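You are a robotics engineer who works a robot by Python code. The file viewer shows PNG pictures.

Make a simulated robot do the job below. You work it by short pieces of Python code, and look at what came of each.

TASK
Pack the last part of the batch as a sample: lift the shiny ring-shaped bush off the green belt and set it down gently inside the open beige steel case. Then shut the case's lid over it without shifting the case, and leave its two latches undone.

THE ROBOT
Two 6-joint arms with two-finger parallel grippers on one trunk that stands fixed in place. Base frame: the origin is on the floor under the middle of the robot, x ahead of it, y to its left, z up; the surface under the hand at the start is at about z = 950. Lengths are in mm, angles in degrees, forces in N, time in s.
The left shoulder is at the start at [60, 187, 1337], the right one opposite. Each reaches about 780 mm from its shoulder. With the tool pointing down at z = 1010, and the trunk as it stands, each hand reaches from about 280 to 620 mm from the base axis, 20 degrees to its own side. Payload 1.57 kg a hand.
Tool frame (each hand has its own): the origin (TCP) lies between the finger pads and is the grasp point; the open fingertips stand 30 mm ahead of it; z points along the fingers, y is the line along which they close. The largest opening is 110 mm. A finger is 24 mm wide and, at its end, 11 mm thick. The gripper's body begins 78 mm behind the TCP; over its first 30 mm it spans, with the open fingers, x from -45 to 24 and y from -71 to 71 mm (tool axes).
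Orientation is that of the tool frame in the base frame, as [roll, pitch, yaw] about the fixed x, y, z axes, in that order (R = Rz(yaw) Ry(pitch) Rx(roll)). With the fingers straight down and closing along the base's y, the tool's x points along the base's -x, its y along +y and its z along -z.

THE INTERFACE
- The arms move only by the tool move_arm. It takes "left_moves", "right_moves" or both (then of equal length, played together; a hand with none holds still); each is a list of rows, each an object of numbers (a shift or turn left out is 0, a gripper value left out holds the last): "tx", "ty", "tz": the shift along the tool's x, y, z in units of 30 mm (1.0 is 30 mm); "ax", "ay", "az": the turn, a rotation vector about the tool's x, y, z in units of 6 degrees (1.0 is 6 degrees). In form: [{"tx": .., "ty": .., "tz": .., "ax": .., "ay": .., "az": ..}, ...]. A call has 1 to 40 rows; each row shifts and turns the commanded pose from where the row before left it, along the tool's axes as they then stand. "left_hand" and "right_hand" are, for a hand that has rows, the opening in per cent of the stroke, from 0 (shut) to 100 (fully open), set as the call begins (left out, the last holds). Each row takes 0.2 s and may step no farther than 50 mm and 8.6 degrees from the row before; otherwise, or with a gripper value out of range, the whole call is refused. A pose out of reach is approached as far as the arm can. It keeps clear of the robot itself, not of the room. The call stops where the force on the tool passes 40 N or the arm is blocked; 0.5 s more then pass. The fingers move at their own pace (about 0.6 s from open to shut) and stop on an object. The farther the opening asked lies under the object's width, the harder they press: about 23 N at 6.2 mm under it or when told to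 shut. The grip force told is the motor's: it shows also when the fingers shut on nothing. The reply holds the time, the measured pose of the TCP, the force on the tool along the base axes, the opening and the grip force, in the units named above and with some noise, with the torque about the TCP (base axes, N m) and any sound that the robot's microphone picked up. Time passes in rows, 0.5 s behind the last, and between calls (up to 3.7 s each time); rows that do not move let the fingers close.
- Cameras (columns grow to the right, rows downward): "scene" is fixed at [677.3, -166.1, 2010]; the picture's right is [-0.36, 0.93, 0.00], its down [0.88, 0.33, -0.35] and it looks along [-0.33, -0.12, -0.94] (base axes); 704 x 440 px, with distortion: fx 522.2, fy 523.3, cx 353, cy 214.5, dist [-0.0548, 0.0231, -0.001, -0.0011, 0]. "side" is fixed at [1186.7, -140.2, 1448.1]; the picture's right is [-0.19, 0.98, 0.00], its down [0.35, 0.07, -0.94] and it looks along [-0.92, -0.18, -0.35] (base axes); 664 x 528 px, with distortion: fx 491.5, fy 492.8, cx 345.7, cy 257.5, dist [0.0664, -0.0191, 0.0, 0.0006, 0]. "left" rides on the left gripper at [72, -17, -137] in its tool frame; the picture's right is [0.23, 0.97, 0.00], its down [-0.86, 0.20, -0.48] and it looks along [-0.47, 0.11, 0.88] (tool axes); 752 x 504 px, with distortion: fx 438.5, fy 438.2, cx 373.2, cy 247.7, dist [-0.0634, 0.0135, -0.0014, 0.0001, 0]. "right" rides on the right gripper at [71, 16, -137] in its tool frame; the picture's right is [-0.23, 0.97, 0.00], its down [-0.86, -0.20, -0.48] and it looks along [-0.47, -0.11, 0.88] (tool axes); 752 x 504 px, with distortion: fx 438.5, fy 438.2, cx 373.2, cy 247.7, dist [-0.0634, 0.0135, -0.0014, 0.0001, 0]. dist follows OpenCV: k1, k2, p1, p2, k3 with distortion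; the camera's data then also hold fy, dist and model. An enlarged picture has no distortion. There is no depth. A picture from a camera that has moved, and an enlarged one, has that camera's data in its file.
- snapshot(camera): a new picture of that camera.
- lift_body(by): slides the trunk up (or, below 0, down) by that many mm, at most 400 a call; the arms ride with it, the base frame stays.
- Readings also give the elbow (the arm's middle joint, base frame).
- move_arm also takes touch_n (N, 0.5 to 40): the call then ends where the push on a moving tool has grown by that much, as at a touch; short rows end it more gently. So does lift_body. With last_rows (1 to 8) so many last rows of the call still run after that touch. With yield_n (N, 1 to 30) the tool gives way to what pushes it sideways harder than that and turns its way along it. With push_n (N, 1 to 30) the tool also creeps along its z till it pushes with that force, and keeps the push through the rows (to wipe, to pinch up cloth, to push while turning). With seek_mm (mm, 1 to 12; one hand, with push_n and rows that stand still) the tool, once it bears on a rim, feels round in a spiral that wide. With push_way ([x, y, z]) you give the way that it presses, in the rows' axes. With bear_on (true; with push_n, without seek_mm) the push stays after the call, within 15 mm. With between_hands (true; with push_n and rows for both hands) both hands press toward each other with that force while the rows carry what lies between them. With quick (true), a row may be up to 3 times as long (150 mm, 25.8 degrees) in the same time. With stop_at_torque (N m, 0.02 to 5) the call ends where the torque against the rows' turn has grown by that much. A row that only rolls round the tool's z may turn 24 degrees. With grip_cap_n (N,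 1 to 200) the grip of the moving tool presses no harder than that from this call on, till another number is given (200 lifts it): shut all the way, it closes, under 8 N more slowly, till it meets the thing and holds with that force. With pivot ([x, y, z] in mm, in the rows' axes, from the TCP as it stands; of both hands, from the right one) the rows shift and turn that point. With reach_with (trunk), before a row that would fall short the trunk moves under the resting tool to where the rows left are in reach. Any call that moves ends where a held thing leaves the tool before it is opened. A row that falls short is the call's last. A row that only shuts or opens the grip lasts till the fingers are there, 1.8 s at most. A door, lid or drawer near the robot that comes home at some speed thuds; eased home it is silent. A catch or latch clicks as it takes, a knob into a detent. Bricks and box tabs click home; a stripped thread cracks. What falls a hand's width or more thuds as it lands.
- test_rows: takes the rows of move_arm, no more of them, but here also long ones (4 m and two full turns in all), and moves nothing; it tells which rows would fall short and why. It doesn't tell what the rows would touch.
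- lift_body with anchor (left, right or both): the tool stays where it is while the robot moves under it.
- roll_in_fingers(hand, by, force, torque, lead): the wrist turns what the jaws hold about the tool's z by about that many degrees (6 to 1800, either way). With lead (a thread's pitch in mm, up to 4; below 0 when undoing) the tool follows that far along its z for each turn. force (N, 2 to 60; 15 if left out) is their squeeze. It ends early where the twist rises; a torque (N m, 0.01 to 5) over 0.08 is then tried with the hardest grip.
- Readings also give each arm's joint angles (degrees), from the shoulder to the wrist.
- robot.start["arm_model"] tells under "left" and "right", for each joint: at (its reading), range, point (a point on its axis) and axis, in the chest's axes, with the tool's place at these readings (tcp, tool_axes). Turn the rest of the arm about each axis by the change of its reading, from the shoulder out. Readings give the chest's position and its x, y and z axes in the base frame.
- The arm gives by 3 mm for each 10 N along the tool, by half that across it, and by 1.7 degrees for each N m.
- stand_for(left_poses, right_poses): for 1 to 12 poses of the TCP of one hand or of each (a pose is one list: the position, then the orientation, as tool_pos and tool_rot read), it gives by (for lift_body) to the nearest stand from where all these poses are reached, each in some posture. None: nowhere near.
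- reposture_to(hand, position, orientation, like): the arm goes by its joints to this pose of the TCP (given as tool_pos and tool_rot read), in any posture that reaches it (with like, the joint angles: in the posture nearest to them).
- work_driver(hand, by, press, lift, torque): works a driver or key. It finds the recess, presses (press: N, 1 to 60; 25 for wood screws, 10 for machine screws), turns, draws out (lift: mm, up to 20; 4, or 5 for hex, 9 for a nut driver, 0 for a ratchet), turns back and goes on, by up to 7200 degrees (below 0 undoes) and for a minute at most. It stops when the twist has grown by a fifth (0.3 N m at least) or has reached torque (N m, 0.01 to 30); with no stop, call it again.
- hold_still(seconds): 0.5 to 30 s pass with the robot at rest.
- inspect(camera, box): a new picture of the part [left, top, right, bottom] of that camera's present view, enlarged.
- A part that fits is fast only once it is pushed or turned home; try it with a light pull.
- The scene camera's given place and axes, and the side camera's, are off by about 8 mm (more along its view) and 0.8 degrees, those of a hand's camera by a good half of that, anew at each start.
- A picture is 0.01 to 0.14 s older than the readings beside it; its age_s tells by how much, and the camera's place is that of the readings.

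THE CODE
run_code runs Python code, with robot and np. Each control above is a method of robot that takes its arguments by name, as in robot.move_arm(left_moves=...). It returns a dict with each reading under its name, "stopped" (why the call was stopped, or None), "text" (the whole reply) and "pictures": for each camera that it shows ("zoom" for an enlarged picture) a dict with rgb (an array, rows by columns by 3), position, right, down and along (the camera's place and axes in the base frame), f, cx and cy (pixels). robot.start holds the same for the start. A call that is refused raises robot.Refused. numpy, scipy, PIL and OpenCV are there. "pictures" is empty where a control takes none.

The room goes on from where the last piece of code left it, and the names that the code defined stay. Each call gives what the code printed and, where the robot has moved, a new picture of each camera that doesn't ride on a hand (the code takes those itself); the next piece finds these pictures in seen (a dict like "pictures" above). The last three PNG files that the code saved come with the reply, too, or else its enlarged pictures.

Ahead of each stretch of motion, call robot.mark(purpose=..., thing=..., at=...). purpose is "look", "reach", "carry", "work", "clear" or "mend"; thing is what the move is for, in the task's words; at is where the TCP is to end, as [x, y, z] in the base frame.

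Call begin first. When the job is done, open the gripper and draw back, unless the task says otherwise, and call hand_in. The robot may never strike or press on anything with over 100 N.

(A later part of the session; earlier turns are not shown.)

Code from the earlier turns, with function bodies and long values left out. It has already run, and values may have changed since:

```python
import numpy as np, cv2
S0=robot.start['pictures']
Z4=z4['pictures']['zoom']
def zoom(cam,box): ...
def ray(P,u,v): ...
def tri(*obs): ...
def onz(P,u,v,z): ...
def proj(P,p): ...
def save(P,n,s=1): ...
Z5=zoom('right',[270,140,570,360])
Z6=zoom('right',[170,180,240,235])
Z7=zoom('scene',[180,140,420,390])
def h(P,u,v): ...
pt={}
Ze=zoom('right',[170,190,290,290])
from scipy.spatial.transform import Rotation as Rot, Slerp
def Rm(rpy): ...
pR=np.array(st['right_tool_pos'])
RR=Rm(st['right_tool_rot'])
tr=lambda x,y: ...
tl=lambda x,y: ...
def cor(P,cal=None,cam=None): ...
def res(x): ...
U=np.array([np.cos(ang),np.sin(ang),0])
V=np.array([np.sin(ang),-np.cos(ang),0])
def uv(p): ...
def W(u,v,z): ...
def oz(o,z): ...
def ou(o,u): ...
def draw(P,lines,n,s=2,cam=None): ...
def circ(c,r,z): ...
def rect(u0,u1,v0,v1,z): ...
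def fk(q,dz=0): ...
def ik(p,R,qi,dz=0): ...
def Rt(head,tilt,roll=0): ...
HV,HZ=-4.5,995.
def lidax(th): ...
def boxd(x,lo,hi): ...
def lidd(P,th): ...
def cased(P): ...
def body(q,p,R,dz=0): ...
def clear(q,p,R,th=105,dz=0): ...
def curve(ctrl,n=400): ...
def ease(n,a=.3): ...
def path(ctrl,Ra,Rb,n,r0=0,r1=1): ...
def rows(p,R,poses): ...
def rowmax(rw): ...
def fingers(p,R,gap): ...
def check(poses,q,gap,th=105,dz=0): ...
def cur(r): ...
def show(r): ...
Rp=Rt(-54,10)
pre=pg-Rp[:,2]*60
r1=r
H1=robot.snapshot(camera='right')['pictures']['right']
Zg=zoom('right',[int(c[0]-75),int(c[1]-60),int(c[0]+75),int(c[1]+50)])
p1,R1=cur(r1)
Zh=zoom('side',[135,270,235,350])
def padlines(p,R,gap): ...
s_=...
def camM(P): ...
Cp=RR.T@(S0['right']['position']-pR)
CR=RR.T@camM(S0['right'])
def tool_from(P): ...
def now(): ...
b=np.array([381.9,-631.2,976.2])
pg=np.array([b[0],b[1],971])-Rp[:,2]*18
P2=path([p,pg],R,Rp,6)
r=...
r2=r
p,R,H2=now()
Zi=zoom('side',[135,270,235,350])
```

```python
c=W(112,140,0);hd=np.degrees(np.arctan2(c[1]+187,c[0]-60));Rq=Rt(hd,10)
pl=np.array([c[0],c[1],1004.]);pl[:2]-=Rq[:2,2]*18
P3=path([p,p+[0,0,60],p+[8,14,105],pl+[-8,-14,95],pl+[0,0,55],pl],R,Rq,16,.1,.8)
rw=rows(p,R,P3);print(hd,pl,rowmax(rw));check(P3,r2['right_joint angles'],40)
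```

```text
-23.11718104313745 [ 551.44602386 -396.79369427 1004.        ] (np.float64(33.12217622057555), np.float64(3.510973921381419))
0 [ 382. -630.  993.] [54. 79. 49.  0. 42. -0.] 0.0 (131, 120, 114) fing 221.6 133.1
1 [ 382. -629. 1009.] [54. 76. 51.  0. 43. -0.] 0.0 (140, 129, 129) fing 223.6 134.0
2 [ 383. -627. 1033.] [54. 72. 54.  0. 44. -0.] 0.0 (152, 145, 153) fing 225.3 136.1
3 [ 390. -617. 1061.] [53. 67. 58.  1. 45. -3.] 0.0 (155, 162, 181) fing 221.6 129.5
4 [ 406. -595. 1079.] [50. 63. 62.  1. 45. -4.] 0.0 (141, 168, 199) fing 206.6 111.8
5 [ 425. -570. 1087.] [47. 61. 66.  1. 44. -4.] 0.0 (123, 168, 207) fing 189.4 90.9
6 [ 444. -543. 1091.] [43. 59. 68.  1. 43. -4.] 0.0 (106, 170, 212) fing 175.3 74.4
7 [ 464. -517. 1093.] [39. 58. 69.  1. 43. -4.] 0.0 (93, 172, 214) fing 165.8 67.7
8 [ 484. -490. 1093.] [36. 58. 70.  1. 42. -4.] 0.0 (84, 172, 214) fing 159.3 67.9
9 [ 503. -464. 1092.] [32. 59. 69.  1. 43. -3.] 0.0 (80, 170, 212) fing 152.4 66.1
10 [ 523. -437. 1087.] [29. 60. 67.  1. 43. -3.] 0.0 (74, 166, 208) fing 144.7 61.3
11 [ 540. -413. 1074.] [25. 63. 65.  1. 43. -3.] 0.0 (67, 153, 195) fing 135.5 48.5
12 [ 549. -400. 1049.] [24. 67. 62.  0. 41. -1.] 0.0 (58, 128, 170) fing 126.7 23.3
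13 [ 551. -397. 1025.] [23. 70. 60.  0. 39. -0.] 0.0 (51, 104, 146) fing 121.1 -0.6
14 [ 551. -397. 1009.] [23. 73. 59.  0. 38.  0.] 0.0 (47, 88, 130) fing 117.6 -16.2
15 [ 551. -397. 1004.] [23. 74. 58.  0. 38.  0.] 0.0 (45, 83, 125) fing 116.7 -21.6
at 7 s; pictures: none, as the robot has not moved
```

```python
robot.mark(purpose='carry',thing='shiny ring-shaped bush into the open beige steel case',at=[float(pl[0]),float(pl[1]),992.])
r=robot.move_arm(right_moves=rw);show(r);r3=r
p,R,H3=now();print(p,pl);draw(H3,[([W(u,v,993.5) for u,v in zip(np.linspace(a0,a1,30),np.linspace(b0,b1,30))],(255,0,0)) for a0,a1,b0,b1 in[(-3,-3,30,234),(-3,245,234,234),(245,245,30,234)]],'a.png')
Zj=zoom('side',[220,340,340,440]);Zj['cam']='side';save(Zj,'b.png')
```

```text
{'stopped': None, 'time': 10.6, 'right_tool_pos': [550.9, -398.3, 1004.9], 'right_tool_rot': [-179.6, 9.9, 156.7], 'right_wrist_force': [-0.4, -0.2, -1.2], 'right_moment': [0.0, 0.01, 0.01], 'right_finger_gap': 39.9, 'right_grip_force': 22.9, 'right_joint angles': [22.9, 72.4, 0.0, 60.5, -0.8, 37.0, 1.0], 'chest position': [3.0, -1.5, 1336.5]}
["right joints allow a turn about the tool's z of: [170.0, -170.0]"]
[ 549.70849373 -396.00585465 1005.03410674] [ 551.44602386 -396.79369427 1004.        ]
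at 11 s; pictures: scene, side, a.png, b.png
```

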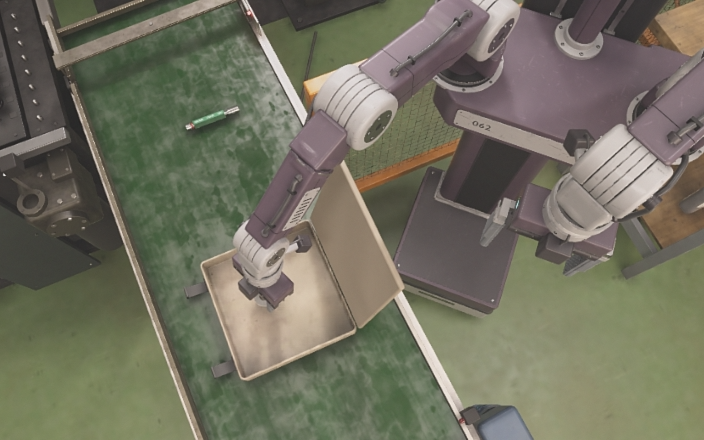

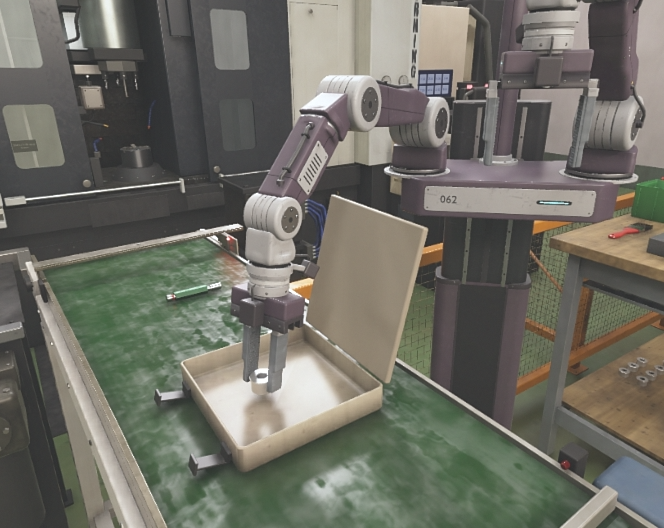

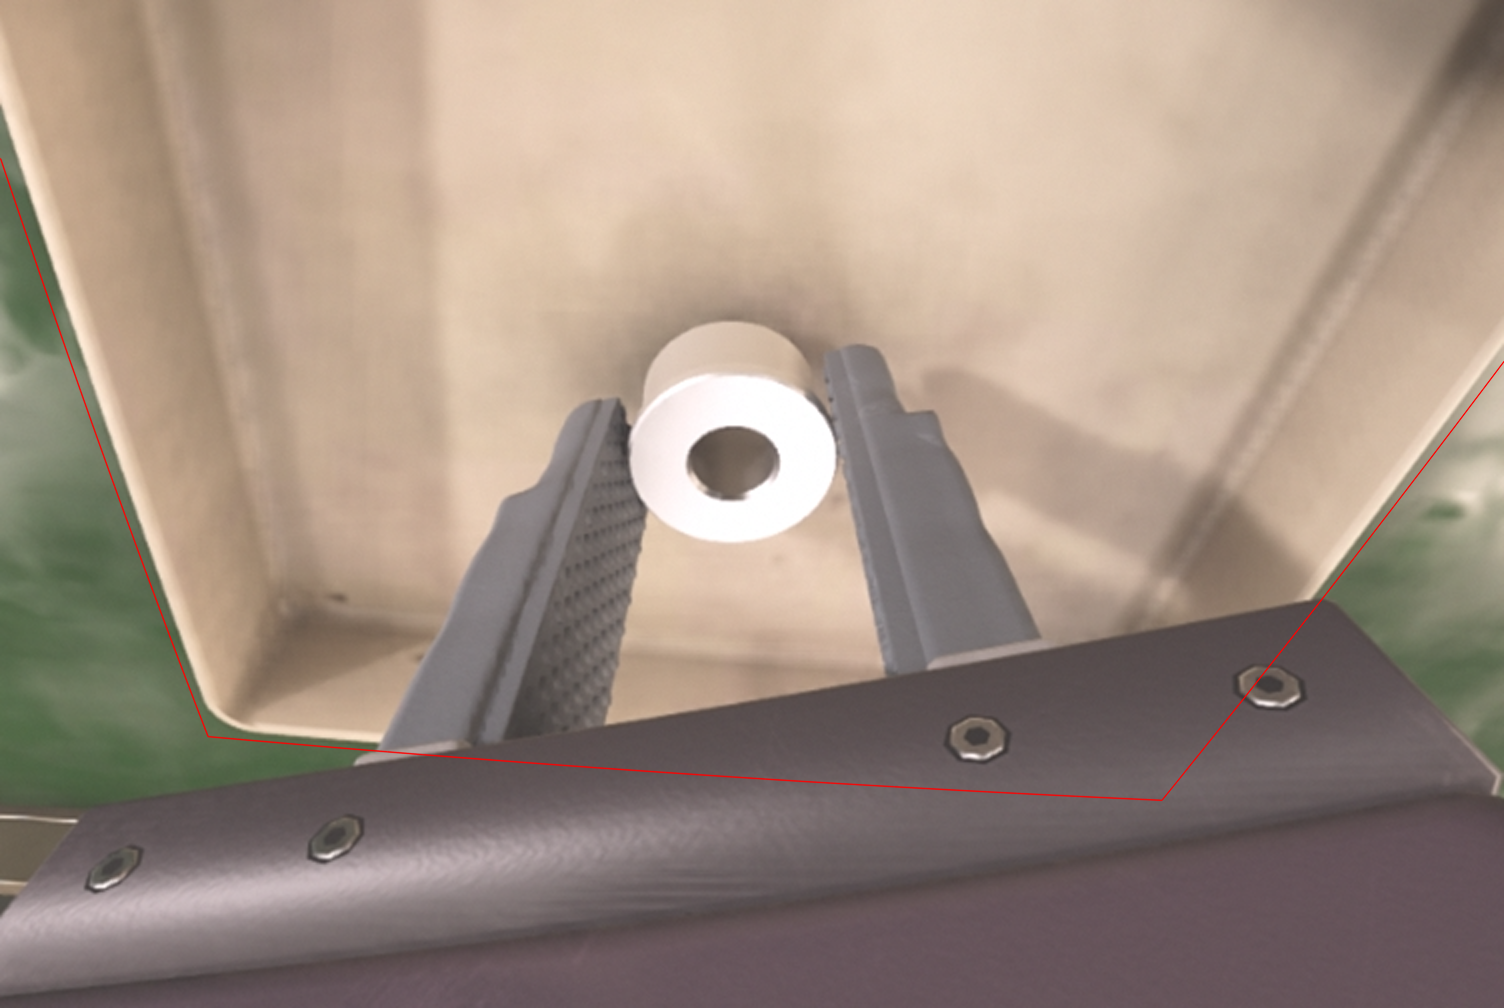

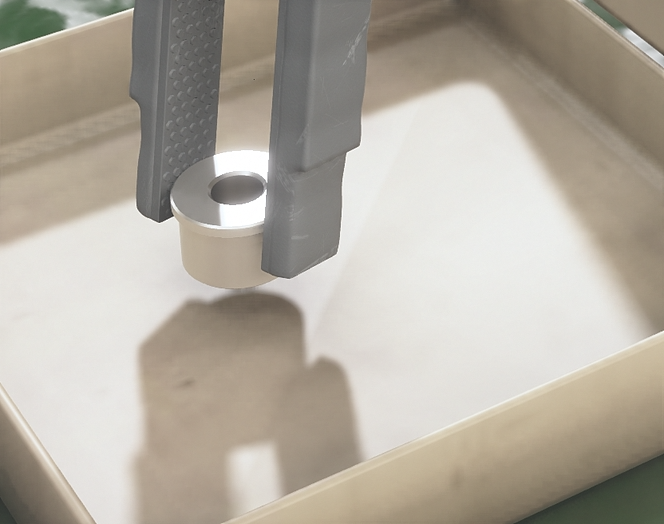

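```python
P4=[(p-np.array([0,0,d]),R) for d in [3,6,8.5,10.5,12,13.2,14.4,15.6,16.8,18,19.2]]
r=robot.move_arm(right_moves=rows(p,R,P4),touch_n=2.5);show(r);r4=r
p,R,H4=now();print(p)
Zk=zoom('side',[220,340,340,440]);Zk['cam']='side';save(Zk,'b.png',2);save(H4,'a.png')
```

```text
{'stopped': "stopped in row 7 (right hand): the force on the tool changed by as much as was asked; the commanded pose now lies on the row's line, as far along as the tool got", 'time': 12.6, 'right_tool_pos': [550.1, -397.6, 992.4], 'right_tool_rot': [-179.7, 10.0, 156.7], 'right_wrist_force': [0.2, -1.3, -1.3], 'right_moment': [0.03, 0.03, -0.02], 'right_finger_gap': 39.9, 'right_grip_force': 23.0, 'right_joint angles': [23.0, 74.4, 0.0, 59.0, -0.7, 36.5, 0.9], 'chest position': [3.1, -1.8, 1336.5]}
["right joints allow a turn about the tool's z of: [170.0, -170.0]", "stopped in row 7 (right hand): the force on the tool changed by as much as was asked; the commanded pose now lies on the row's line, as far along as the tool got"]
[ 549.76695019 -397.50935486  993.0158209 ]
at 13 s; pictures: scene, side, b.png, a.png
```

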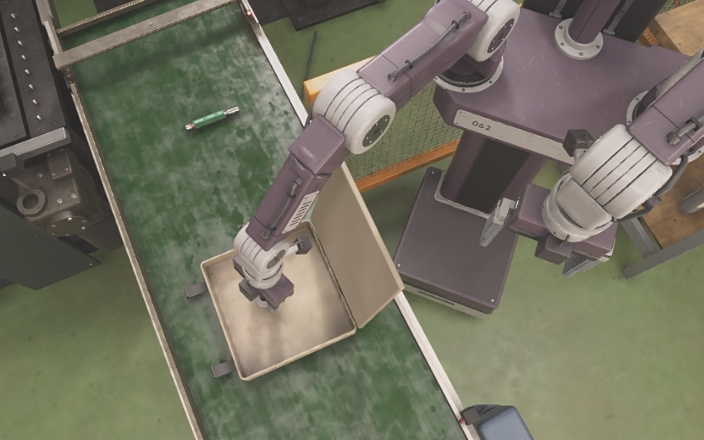

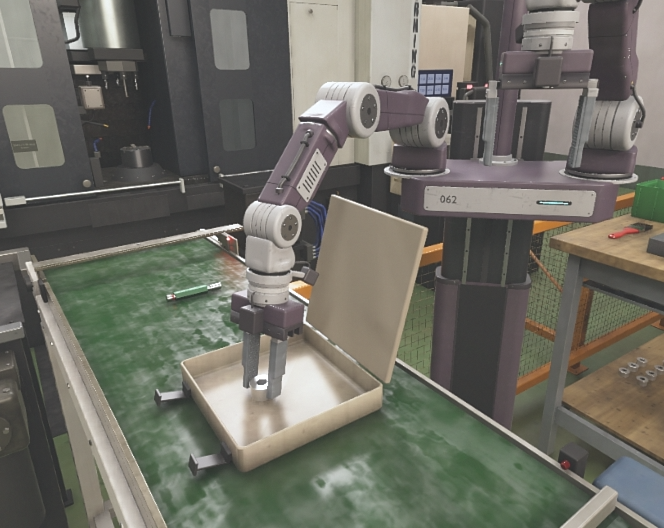

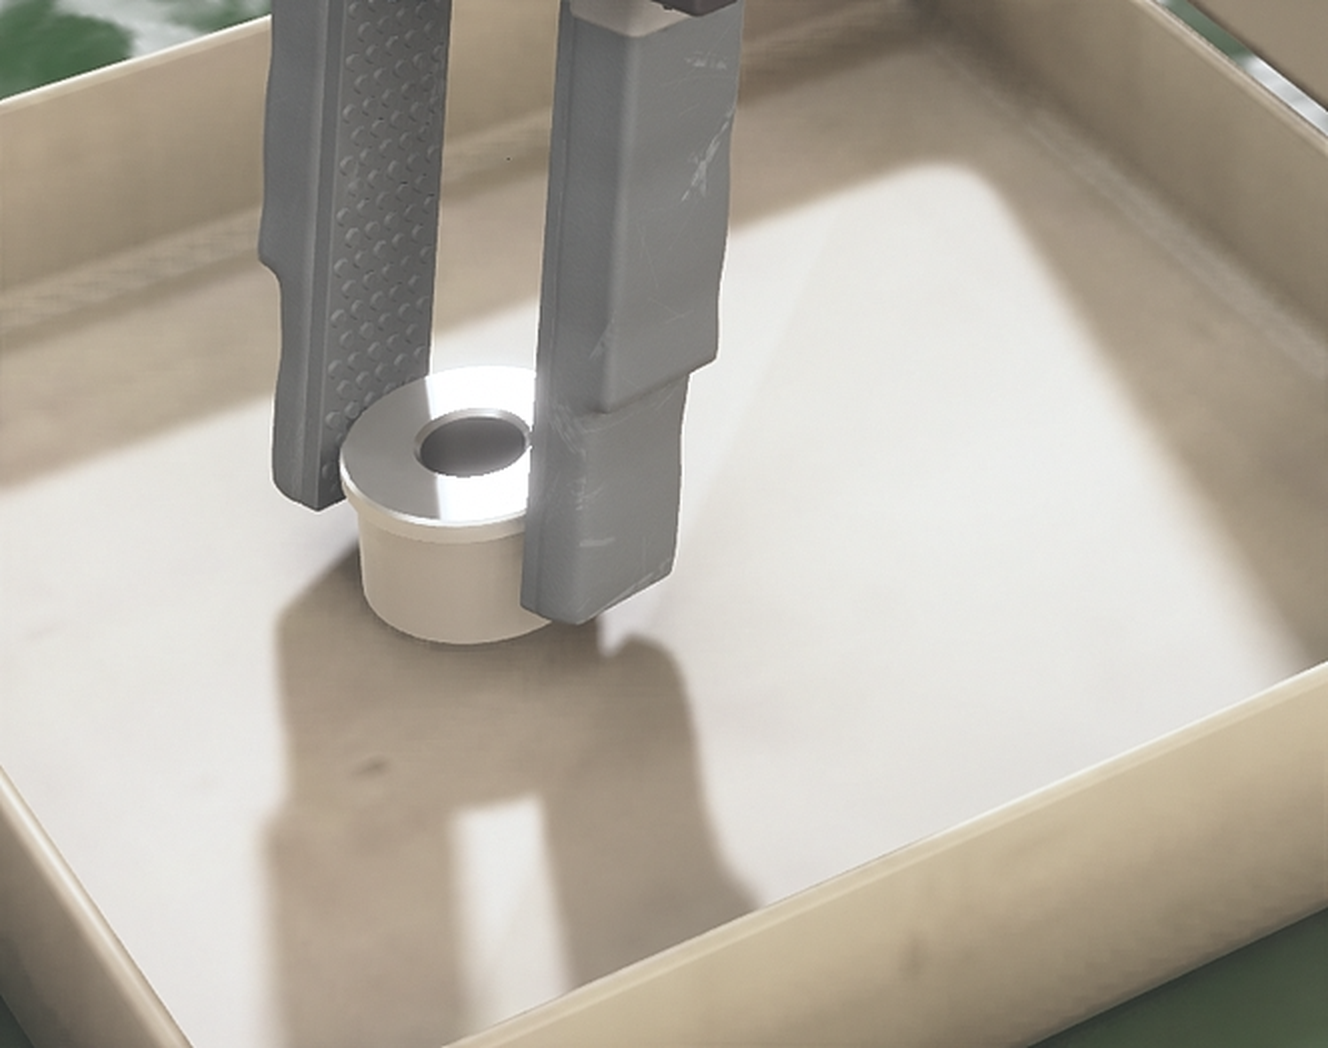

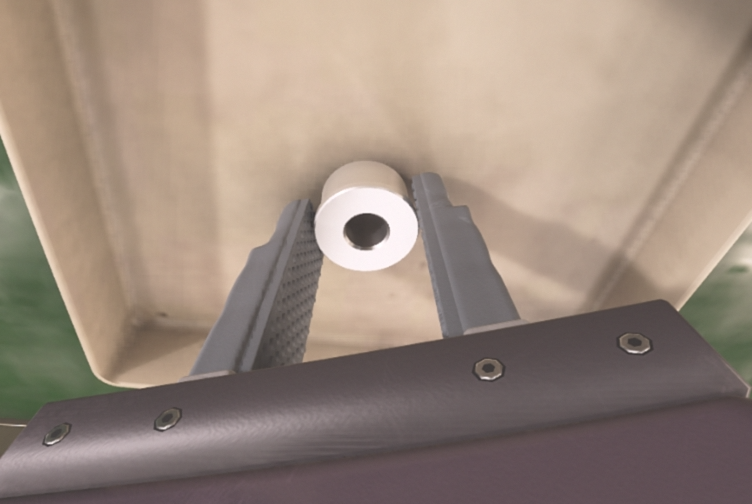

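```python
def hc(P,u,v): o=h(P,u,v);return (cor(o[0]),o[1],o[2])
print('floor spot',tri(hc(Zk,372,767),hc(Z5,616,704),hc(Z7,551,634)))
Zl=zoom('right',[300,140,440,300]);Zl['cam']='right'
bt=tri(hc(Zk,473,443),(cor(H4),366.5,231));print('bush top',bt)
bt=bt[0]
draw(Zk,[(circ(bt,20,bt[2]),(255,0,0)),(circ(bt,18,bt[2]-23),(0,0,255))]+padlines(p,R,39.9),'a.png')
draw(Z4,[(circ(pt['bush'],20,976),(255,0,0)),(circ(pt['bush'],18,953),(0,0,255))],'b.png',1)
```

```text
floor spot (array([ 598.92156933, -400.08760719,  955.85940344]), [0.9, 0.1, 1.0])
bush top (array([ 552.08860336, -398.51660268,  979.17241905]), [0.3, 0.3])
at 13 s; pictures: a.png, b.png
```

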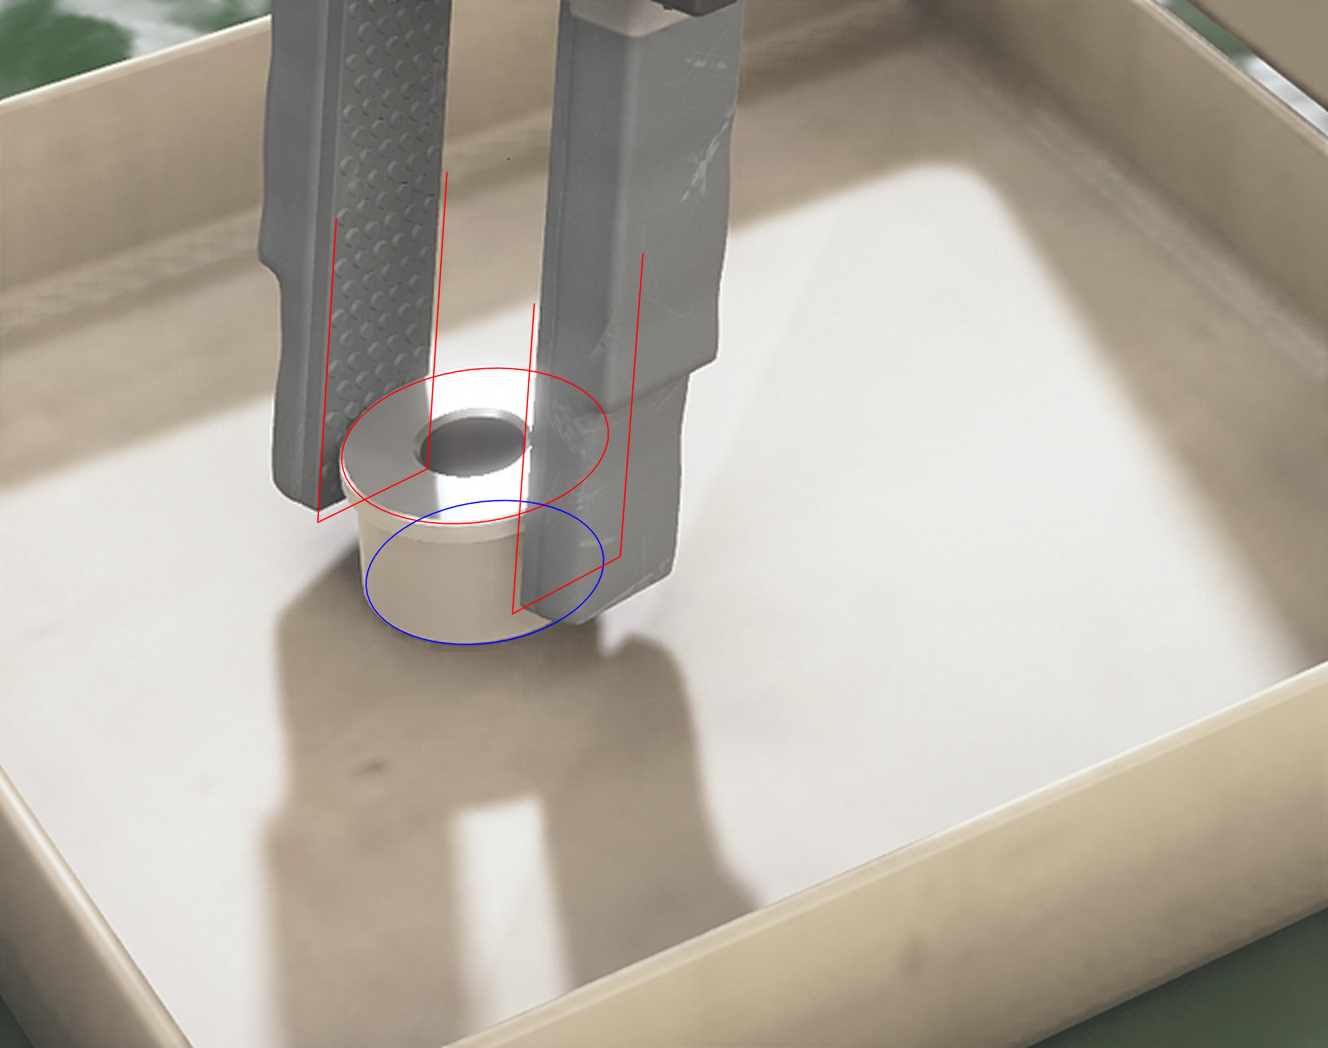

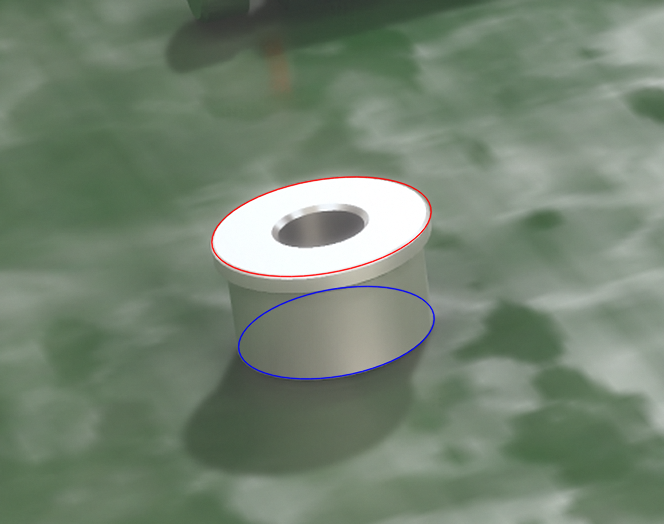

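```python
HZ=993.5;UE=-3.
def lidR(th,al,ga):
    r_,n_=lidax(th);a,g=np.radians([al,ga]);w=np.cos(a)*U-np.sin(a)*n_;m=np.sin(a)*U+np.cos(a)*n_
    z=np.cos(g)*w-np.sin(g)*r_;x=-np.cos(g)*r_-np.sin(g)*w
    return np.c_[x,np.cross(z,x),z],m
from scipy.interpolate import PchipInterpolator as PI
TH=[0,6,30,50,70,90,105,110]
fal=PI(TH,[45,45,41,32,21,9,0,-3]);fga=PI(TH,[-22,-18,-1.5,12,26,40,50,53]);fs=PI(TH,[16,16,20,23,26,30,32,32])
RC=215
def lidpose(th,gap,off=0):
    R,m=lidR(th,fal(th),fga(th));r_,n_=lidax(th)
    P=W(UE,HV,HZ)+RC*r_-off*m
    return P+m*gap/2-R[:,2]*(30-fs(th)),R
pin,Rin=lidpose(105,26,8);ppre=pin-Rin[:,2]*80
P5=path([p,p+[0,0,70],W(50,120,1160),W(-75,20,1280),ppre-Rin[:,2]*35,ppre],R,Rin,22,.12,.92)
rw=rows(p,R,P5);print(rowmax(rw));check(P5,r4['right_joint angles'],62)
q=r4['right_joint angles']
for a,B in P5: q,e=ik(a,B,q)
ths=[105,97,90,80,70,60,50,40,30,20,12,6]
print();check([lidpose(t,26 if t>=70 else 42) for t in ths],q,26,ths)
```

```text
(np.float64(27.35249503591408), np.float64(5.703923349961887))
0 [ 550. -398.  996.] [23. 74. 58. -1. 37.  1.] 0.0 (42, 74, 116) fing 111.0 -21.9
1 [ 549. -398. 1006.] [23. 73. 59. -1. 38.  1.] 0.0 (45, 84, 126) fing 112.5 -20.1
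2 [ 548. -398. 1021.] [23. 70. 61. -1. 38.  1.] 0.0 (48, 99, 141) fing 115.3 -4.8
3 [ 545. -400. 1041.] [24. 67. 64. -1. 39.  0.] 0.0 (53, 119, 161) fing 118.8 15.1
4 [ 539. -403. 1064.] [25. 62. 70.  1. 37. -5.] 0.0 (54, 141, 183) fing 120.6 38.1
5 [ 529. -407. 1088.] [ 26.  56.  77.   5.  33. -14.] 0.0 (54, 164, 206) fing 120.7 62.2
6 [ 517. -412. 1112.] [ 29.  50.  84.  10.  30. -26.] 0.0 (52, 186, 228) fing 118.5 85.6
7 [ 501. -418. 1134.] [ 31.  44.  91.  17.  29. -39.] 0.0 (50, 205, 247) fing 114.4 107.3
8 [ 484. -423. 1155.] [ 35.  39.  96.  24.  28. -54.] 0.0 (54, 223, 265) fing 107.6 127.5
9 [ 466. -427. 1174.] [ 38.  35. 101.  32.  29. -69.] 0.0 (68, 239, 281) fing 99.7 146.6
10 [ 446. -430. 1193.] [ 42.  31. 105.  38.  31. -83.] 0.0 (64, 254, 296) fing 90.6 164.5
11 [ 425. -432. 1210.] [ 46.  27. 108.  43.  35. -96.] 0.0 (58, 269, 310) fing 82.0 181.3
12 [ 403. -433. 1227.] [  51.   24.  111.   46.   39. -107.] 0.0 (66, 285, 323) fing 73.6 197.0
13 [ 380. -431. 1242.] [  55.   20.  113.   48.   44. -116.] 0.0 (83, 302, 333) fing 65.9 211.6
14 [ 357. -427. 1255.] [  60.   18.  115.   48.   50. -125.] 0.0 (101, 320, 335) fing 56.7 225.6
15 [ 333. -418. 1266.] [  65.   15.  118.   48.   55. -134.] 0.0 (120, 336, 335) fing 42.0 239.4
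16 [ 311. -406. 1273.] [  69.   13.  120.   48.   60. -142.] 0.0 (138, 349, 335) fing 36.8 251.7
17 [ 292. -392. 1277.] [  72.   11.  123.   47.   63. -149.] 0.0 (147, 357, 335) fing 43.9 260.8
18 [ 279. -377. 1275.] [  74.    9.  127.   47.   64. -154.] 0.0 (146, 359, 335) fing 46.4 264.4
19 [ 276. -364. 1267.] [  74.    8.  131.   48.   62. -156.] 0.0 (138, 352, 335) fing 43.5 259.0
20 [ 280. -359. 1260.] [  73.    9.  133.   50.   60. -157.] 0.0 (129, 343, 332) fing 38.2 251.2
21 [ 282. -358. 1258.] [  73.    9.  133.   50.   59. -158.] 0.0 (126, 340, 330) fing 36.1 248.4

0 [ 324. -328. 1196.] [  61.   19.  139.   69.   46. -172.] 0.0 (47, 266, 269) fing -0.0 182.7
1 [ 345. -348. 1204.] [  62.   25.  129.   63.   54. -156.] 0.0 (49, 262, 270) fing 0.1 184.2
2 [ 363. -366. 1208.] [  62.   30.  120.   62.   60. -145.] 0.0 (51, 258, 264) fing 0.0 186.0
3 [ 390. -393. 1209.] [  62.   38.  109.   63.   65. -132.] 0.0 (55, 246, 254) fing 0.0 183.7
4 [ 415. -419. 1202.] [  62.   45.  100.   66.   68. -120.] 0.0 (59, 229, 243) fing -0.0 175.0
5 [ 438. -437. 1192.] [  61.   49.   96.   70.   67. -111.] 0.0 (64, 212, 229) fing -5.0 163.3
6 [ 461. -460. 1173.] [  60.   54.   89.   74.   65. -101.] 0.0 (68, 191, 205) fing -4.9 143.1
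7 [ 482. -480. 1149.] [ 58.  59.  84.  76.  61. -91.] 0.0 (72, 171, 180) fing -5.0 117.5
8 [ 498. -496. 1120.] [ 57.  64.  78.  77.  56. -82.] 0.0 (77, 148, 153) fing -4.9 87.8
9 [ 511. -509. 1088.] [ 55.  70.  71.  76.  53. -73.] 0.0 (79, 126, 123) fing -5.0 55.2
10 [ 517. -516. 1061.] [ 54.  74.  66.  75.  50. -66.] 0.0 (76, 107, 99) fing -4.7 27.6
11 [ 521. -520. 1040.] [ 54.  78.  62.  74.  49. -60.] 0.0 (73, 92, 80) fing -4.8 5.9
at 13 s; pictures: none, as the robot has not moved
```

```python
def lidR(th,al,ga):
    r_,n_=lidax(th);a,g=np.radians([al,ga]);w=np.cos(a)*U-np.sin(a)*n_;m=np.sin(a)*U+np.cos(a)*n_
    z=np.cos(g)*w-np.sin(g)*r_;x=np.cos(g)*r_+np.sin(g)*w
    return np.c_[x,np.cross(z,x),z],m
pin,Rin=lidpose(105,26,8);ppre=pin-Rin[:,2]*75
P5=path([p,p+[0,0,70],W(45,125,1160),W(-62,15,1268),ppre-Rin[:,2]*18+V*10,ppre],R,Rin,20,.12,.95)
rw=rows(p,R,P5);print(rowmax(rw));check(P5,r4['right_joint angles'],60)
q=r4['right_joint angles']
for a,B in P5: q,e=ik(a,B,q)
print();check([lidpose(t,26) for t in ths[:5]],q,26,ths[:5]);check([lidpose(t,42) for t in ths[4:]],q,42,ths[4:])
print(robot.test_rows(right_moves=rows(p,R,P5+[(pin,Rin)]+[lidpose(t,26 if t>=70 else 42) for t in ths]))['text'])
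```

```text
(np.float64(28.410998051028194), np.float64(8.731708388854113))
0 [ 550. -398.  997.] [23. 74. 58. -1. 37.  1.] 0.0 (43, 75, 117) fing 111.5 -22.0
1 [ 549. -398. 1008.] [23. 73. 60. -1. 38.  1.] 0.0 (45, 86, 128) fing 113.2 -18.3
2 [ 548. -399. 1025.] [23. 70. 62. -1. 39.  1.] 0.0 (49, 103, 145) fing 116.7 -1.1
3 [ 544. -401. 1047.] [24. 66. 64. -0. 40.  0.] 0.0 (54, 125, 167) fing 120.2 21.0
4 [ 536. -405. 1072.] [26. 63. 65.  4. 43.  2.] 0.0 (64, 147, 189) fing 127.8 43.7
5 [ 525. -411. 1097.] [29. 59. 67.  9. 47.  4.] 0.0 (72, 168, 210) fing 135.2 66.6
6 [ 511. -417. 1121.] [32. 55. 70. 13. 50.  7.] 0.0 (80, 188, 230) fing 135.5 88.5
7 [ 494. -422. 1143.] [35. 51. 73. 17. 52.  9.] 0.0 (90, 208, 248) fing 127.2 109.3
8 [ 475. -427. 1163.] [39. 47. 77. 21. 54. 11.] 0.0 (101, 228, 263) fing 117.1 127.9
9 [ 454. -429. 1183.] [42. 43. 81. 25. 56. 14.] 0.0 (113, 247, 277) fing 105.2 145.8
10 [ 432. -430. 1201.] [46. 39. 86. 29. 57. 16.] 0.0 (110, 265, 290) fing 92.2 163.7
11 [ 410. -429. 1218.] [50. 34. 92. 33. 59. 18.] 0.0 (106, 281, 302) fing 78.8 181.2
12 [ 386. -426. 1233.] [54. 30. 98. 36. 60. 20.] 0.0 (106, 296, 313) fing 65.2 197.7
13 [ 361. -420. 1246.] [ 58.  25. 104.  40.  61.  22.] 0.0 (113, 310, 323) fing 51.7 212.4
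14 [ 337. -409. 1256.] [ 63.  21. 111.  43.  61.  23.] 0.0 (121, 323, 331) fing 39.2 225.9
15 [ 315. -396. 1262.] [ 67.  16. 118.  46.  61.  25.] 0.0 (129, 329, 335) fing 31.8 237.9
16 [ 298. -382. 1264.] [ 70.  13. 125.  48.  61.  25.] 0.0 (134, 332, 335) fing 29.9 246.3
17 [ 288. -368. 1261.] [ 72.  10. 130.  50.  60.  24.] 0.0 (134, 331, 333) fing 30.8 249.4
18 [ 285. -359. 1256.] [ 72.   9. 133.  51.  59.  22.] 0.0 (129, 328, 329) fing 32.4 246.5
19 [ 285. -356. 1254.] [ 72.   9. 133.  51.  59.  22.] 0.0 (127, 325, 326) fing 32.3 244.1

0 [ 324. -328. 1196.] [ 61.  19. 140.  69.  46.   8.] 0.0 (52, 255, 269) fing -0.0 182.7
1 [ 345. -348. 1204.] [ 62.  25. 129.  63.  54.  24.] 0.0 (54, 249, 269) fing 0.1 184.2
2 [ 363. -366. 1208.] [ 62.  30. 120.  62.  59.  35.] 0.0 (56, 243, 266) fing 0.0 186.0
3 [ 390. -393. 1209.] [ 62.  38. 109.  63.  65.  48.] 0.0 (60, 235, 258) fing 0.0 183.7
4 [ 415. -419. 1202.] [ 62.  45. 100.  66.  68.  60.] 0.0 (65, 224, 246) fing -0.0 175.0
0 [ 412. -412. 1204.] [ 62.  43. 103.  66.  68.  59.] 0.0 (65, 225, 249) fing 0.0 175.0
1 [ 438. -437. 1192.] [61. 49. 96. 70. 67. 69.] 0.0 (69, 211, 229) fing 0.1 159.8
2 [ 461. -460. 1173.] [60. 54. 89. 74. 65. 79.] 0.0 (74, 191, 205) fing 0.1 138.7
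3 [ 482. -480. 1149.] [58. 59. 84. 76. 61. 89.] 0.0 (78, 171, 180) fing 0.1 112.6
4 [ 498. -496. 1120.] [57. 64. 78. 77. 56. 98.] 0.0 (75, 148, 153) fing 0.0 82.5
5 [ 511. -509. 1088.] [ 55.  70.  71.  76.  53. 107.] 0.0 (72, 124, 123) fing 0.0 49.8
6 [ 517. -516. 1061.] [ 54.  74.  66.  75.  50. 114.] 0.0 (68, 102, 99) fing 0.3 22.0
7 [ 521. -520. 1040.] [ 54.  78.  62.  74.  49. 120.] 0.0 (64, 84, 80) fing -0.0 0.3
every row is in reach
at 13 s; pictures: scene, side
```

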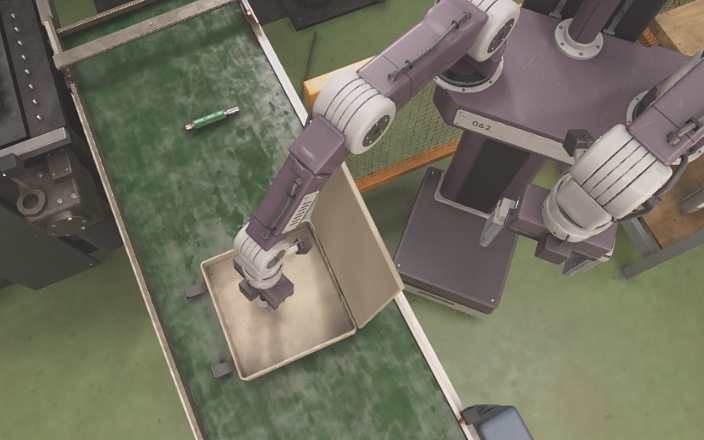

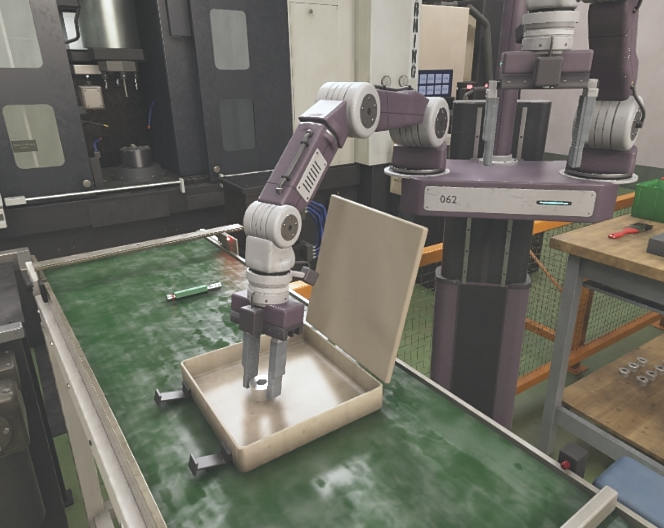

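```python
robot.mark(purpose='clear',thing='shiny ring-shaped bush',at=[float(x) for x in p])
r=robot.move_arm(right_moves=[{}],right_hand=54);show(r)
if r['right_finger_gap']>55:
    P5=path([p,p+[0,0,70],W(45,125,1160),W(-62,15,1268),ppre-Rin[:,2]*18+V*10,ppre],R,Rin,21,.12,.96)
    rw=rows(p,R,P5);print(rowmax(rw))
    robot.mark(purpose='reach',thing="the case's lid",at=[float(x) for x in pin])
    r=robot.move_arm(right_moves=rw);show(r);r5=r
p,R,H5=now();print(p,ppre)
def lidlines(th,ns=(0,10)):
    r_,n_=lidax(th);L=[]
    for n in ns:
        c=[W(u,HV,HZ)+a*r_+n*n_ for u,a in[(UE,0),(UE,247),(245,247),(245,0),(UE,0)]]
        for a,b_ in zip(c[:-1],c[1:]): L.append((list(np.linspace(a,b_,25)),(255,0,0) if n==0 else (0,0,255)))
    return L
draw(H5,lidlines(105),'a.png')
```

```text
{'stopped': None, 'time': 13.4, 'right_tool_pos': [550.7, -397.5, 992.8], 'right_tool_rot': [-179.7, 10.0, 156.7], 'right_wrist_force': [-1.0, 0.3, 0.2], 'right_moment': [0.0, -0.03, 0.0], 'right_finger_gap': 59.0, 'right_grip_force': 0.0, 'right_joint angles': [23.0, 74.4, 0.0, 59.0, -0.7, 36.6, 0.9], 'chest position': [2.8, -1.4, 1336.6]}
["right joints allow a turn about the tool's z of: [170.0, -170.0]"]
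(np.float64(27.064111575677188), np.float64(8.218480111626562))
{'stopped': None, 'time': 17.9, 'right_tool_pos': [289.3, -359.0, 1252.1], 'right_tool_rot': [160.7, -38.7, 57.3], 'right_wrist_force': [0.0, 0.2, -0.4], 'right_moment': [0.0, 0.01, 0.0], 'right_finger_gap': 59.0, 'right_grip_force': 0.0, 'right_joint angles': [71.7, 9.9, 0.0, 133.1, 51.3, 58.7, 21.3], 'chest position': [0.8, -1.2, 1336.9]}
["right joints allow a turn about the tool's z of: [150.0, -190.0]"]
[ 288.37759934 -356.87908711 1252.60345671] [ 284.79311939 -356.40297056 1253.89573158]
at 18 s; pictures: scene, side, a.png
```

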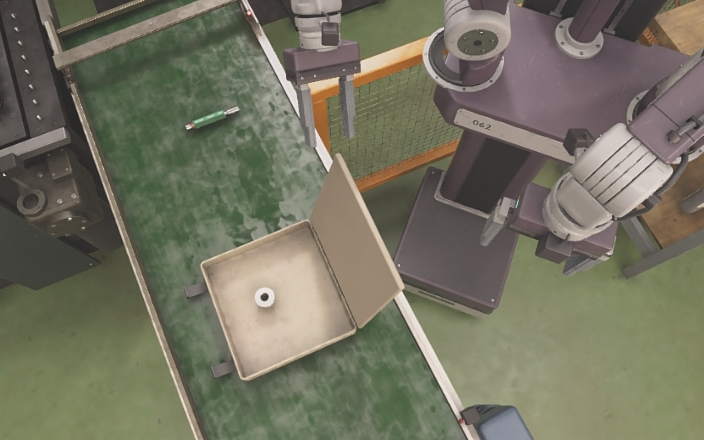

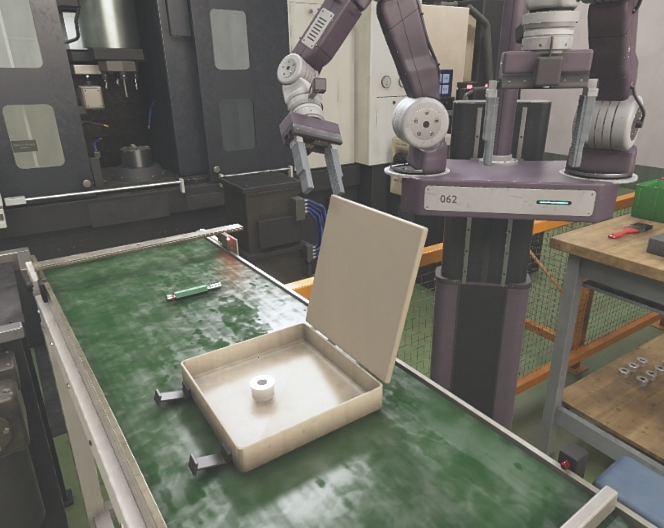

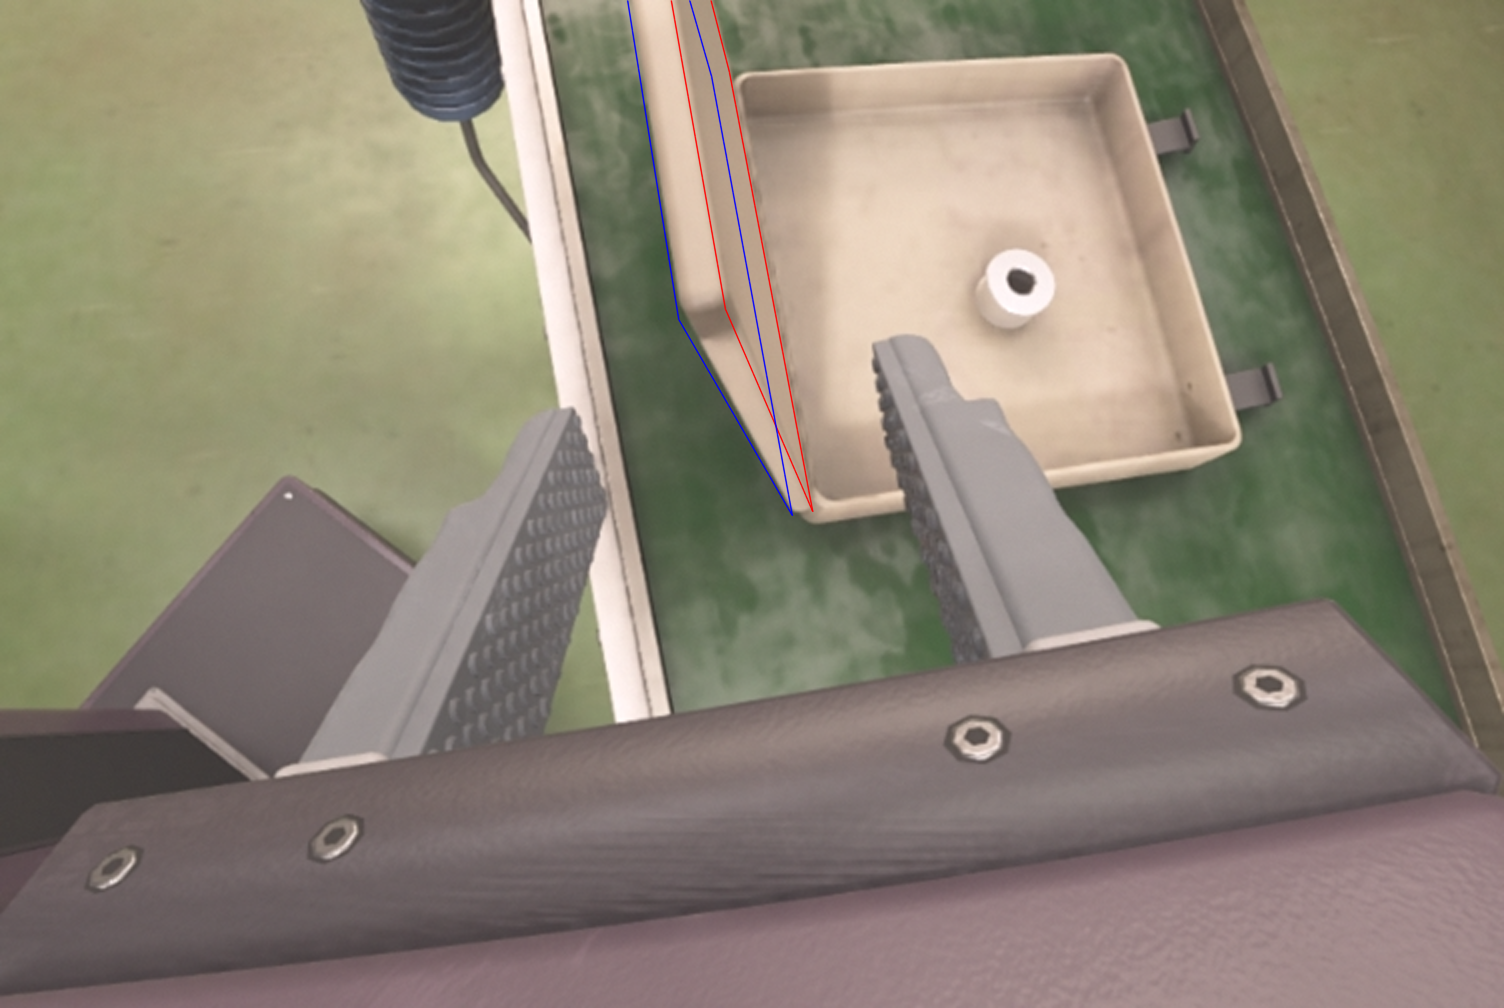

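```python
pa=(p+np.array(r5['right_tool_pos']))/2
P6=path([pa,pin-Rin[:,2]*40,pin],R,Rin,7)
r=robot.move_arm(right_moves=rows(pa,R,P6),right_hand=24);show(r);r6=r
p,R,H6=now();print(p,pin,Rin.T@(p-pin))
draw(H6,lidlines(105),'a.png')
```

```text
{'stopped': None, 'time': 19.6, 'right_tool_pos': [325.9, -334.2, 1198.6], 'right_tool_rot': [160.9, -38.1, 56.8], 'right_wrist_force': [-1.3, 0.8, 0.8], 'right_moment': [0.01, 0.0, -0.01], 'right_finger_gap': 26.3, 'right_grip_force': 0.0, 'right_joint angles': [61.4, 18.4, 0.0, 138.2, 66.9, 46.6, 10.4], 'chest position': [1.0, -1.4, 1336.9]}
["right joints allow a turn about the tool's z of: [160.0, -180.0]"]
[ 326.51347275 -334.9387374  1199.65441022] [ 329.47878779 -332.98453891 1198.4000732 ] [-1.77094975 -0.35422602 -3.30508809]
at 20 s; pictures: scene, side, a.png
```

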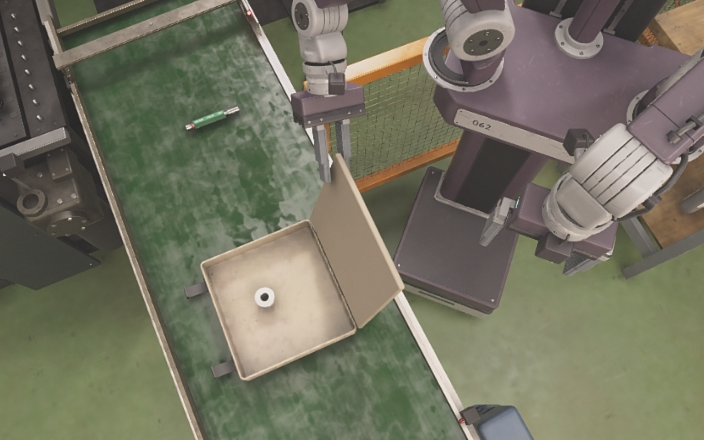

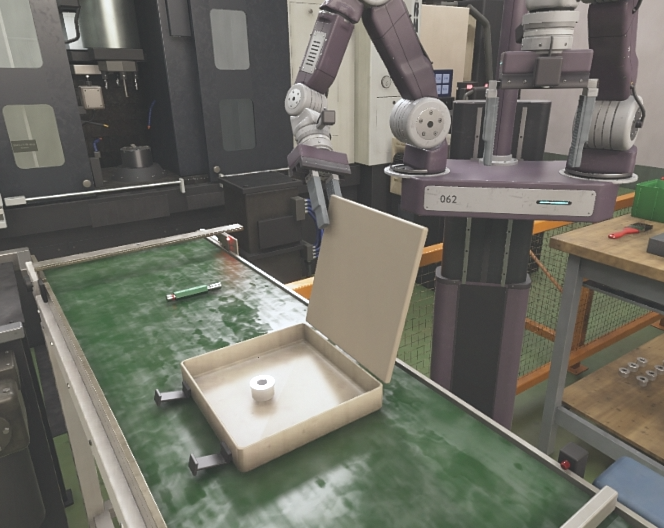

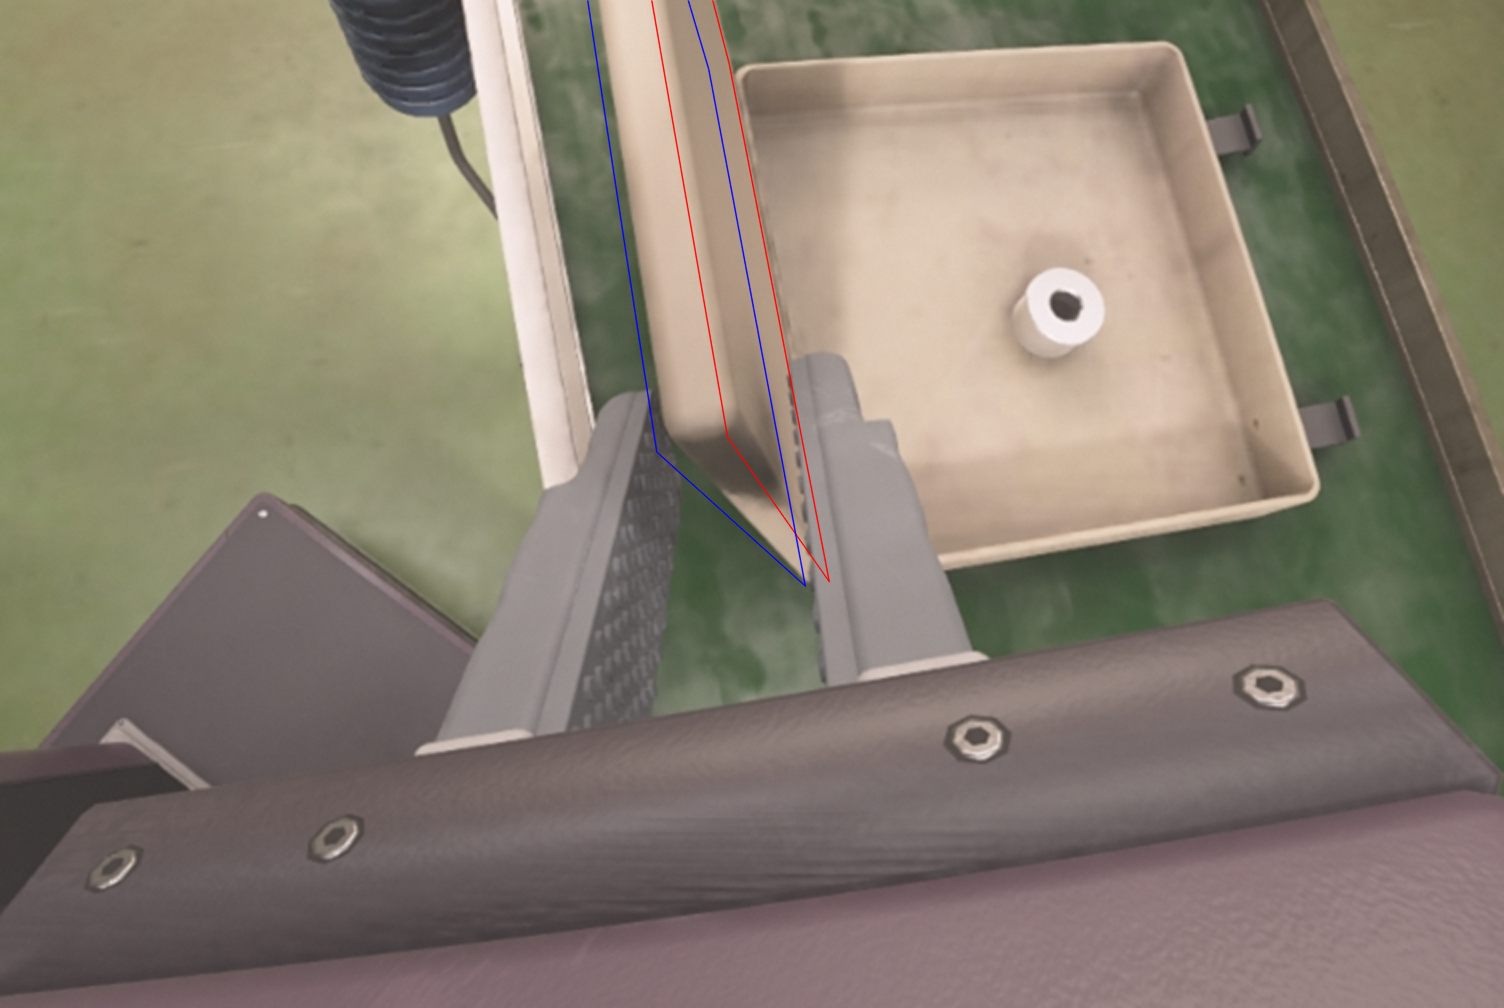

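```python
pa=(p+np.array(r6['right_tool_pos']))/2
e_=ease(10,.25);off0=pa-pin
P7=[]
for e in e_:
    th=105-e*(105-76);a,B=lidpose(th,26.3,8*(1-e));P7.append((a+off0*(1-e),B))
rw=rows(pa,R,P7);print(rowmax(rw))
robot.mark(purpose='work',thing="shut the case's lid",at=[float(x) for x in lidpose(6,42)[0]])
r=robot.move_arm(right_moves=rw,touch_n=6);show(r);r7=r
p,R,H7=now();print(p,P7[-1][0],R.T@(p-P7[-1][0]))
draw(H7,lidlines(76),'a.png')
Zm=zoom('side',[140,180,450,490]);Zm['cam']='side';draw(Zm,lidlines(76,(0,))+[(rect(-3,246,-3,234,993),(255,0,0))],'b.png')
```

```text
(np.float64(12.423707012175303), np.float64(4.621020388116808))
{'stopped': None, 'time': 24.2, 'right_tool_pos': [401.5, -403.3, 1205.8], 'right_tool_rot': [-157.8, -53.7, 8.8], 'right_wrist_force': [0.3, -0.2, 1.0], 'right_moment': [0.03, -0.03, 0.0], 'right_finger_gap': 26.3, 'right_grip_force': 0.0, 'right_joint angles': [62.2, 40.4, 0.0, 106.6, 64.4, 66.6, 51.5], 'chest position': [1.3, -1.7, 1336.9]}
["right joints allow a turn about the tool's z of: [120.0, -220.0]"]
[ 402.62136    -401.44413971 1207.4530485 ] [ 399.86179779 -403.39267102 1206.70879552] [ 2.39552271 -0.63517899  2.4132735 ]
at 24 s; pictures: scene, side, a.png, b.png
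```

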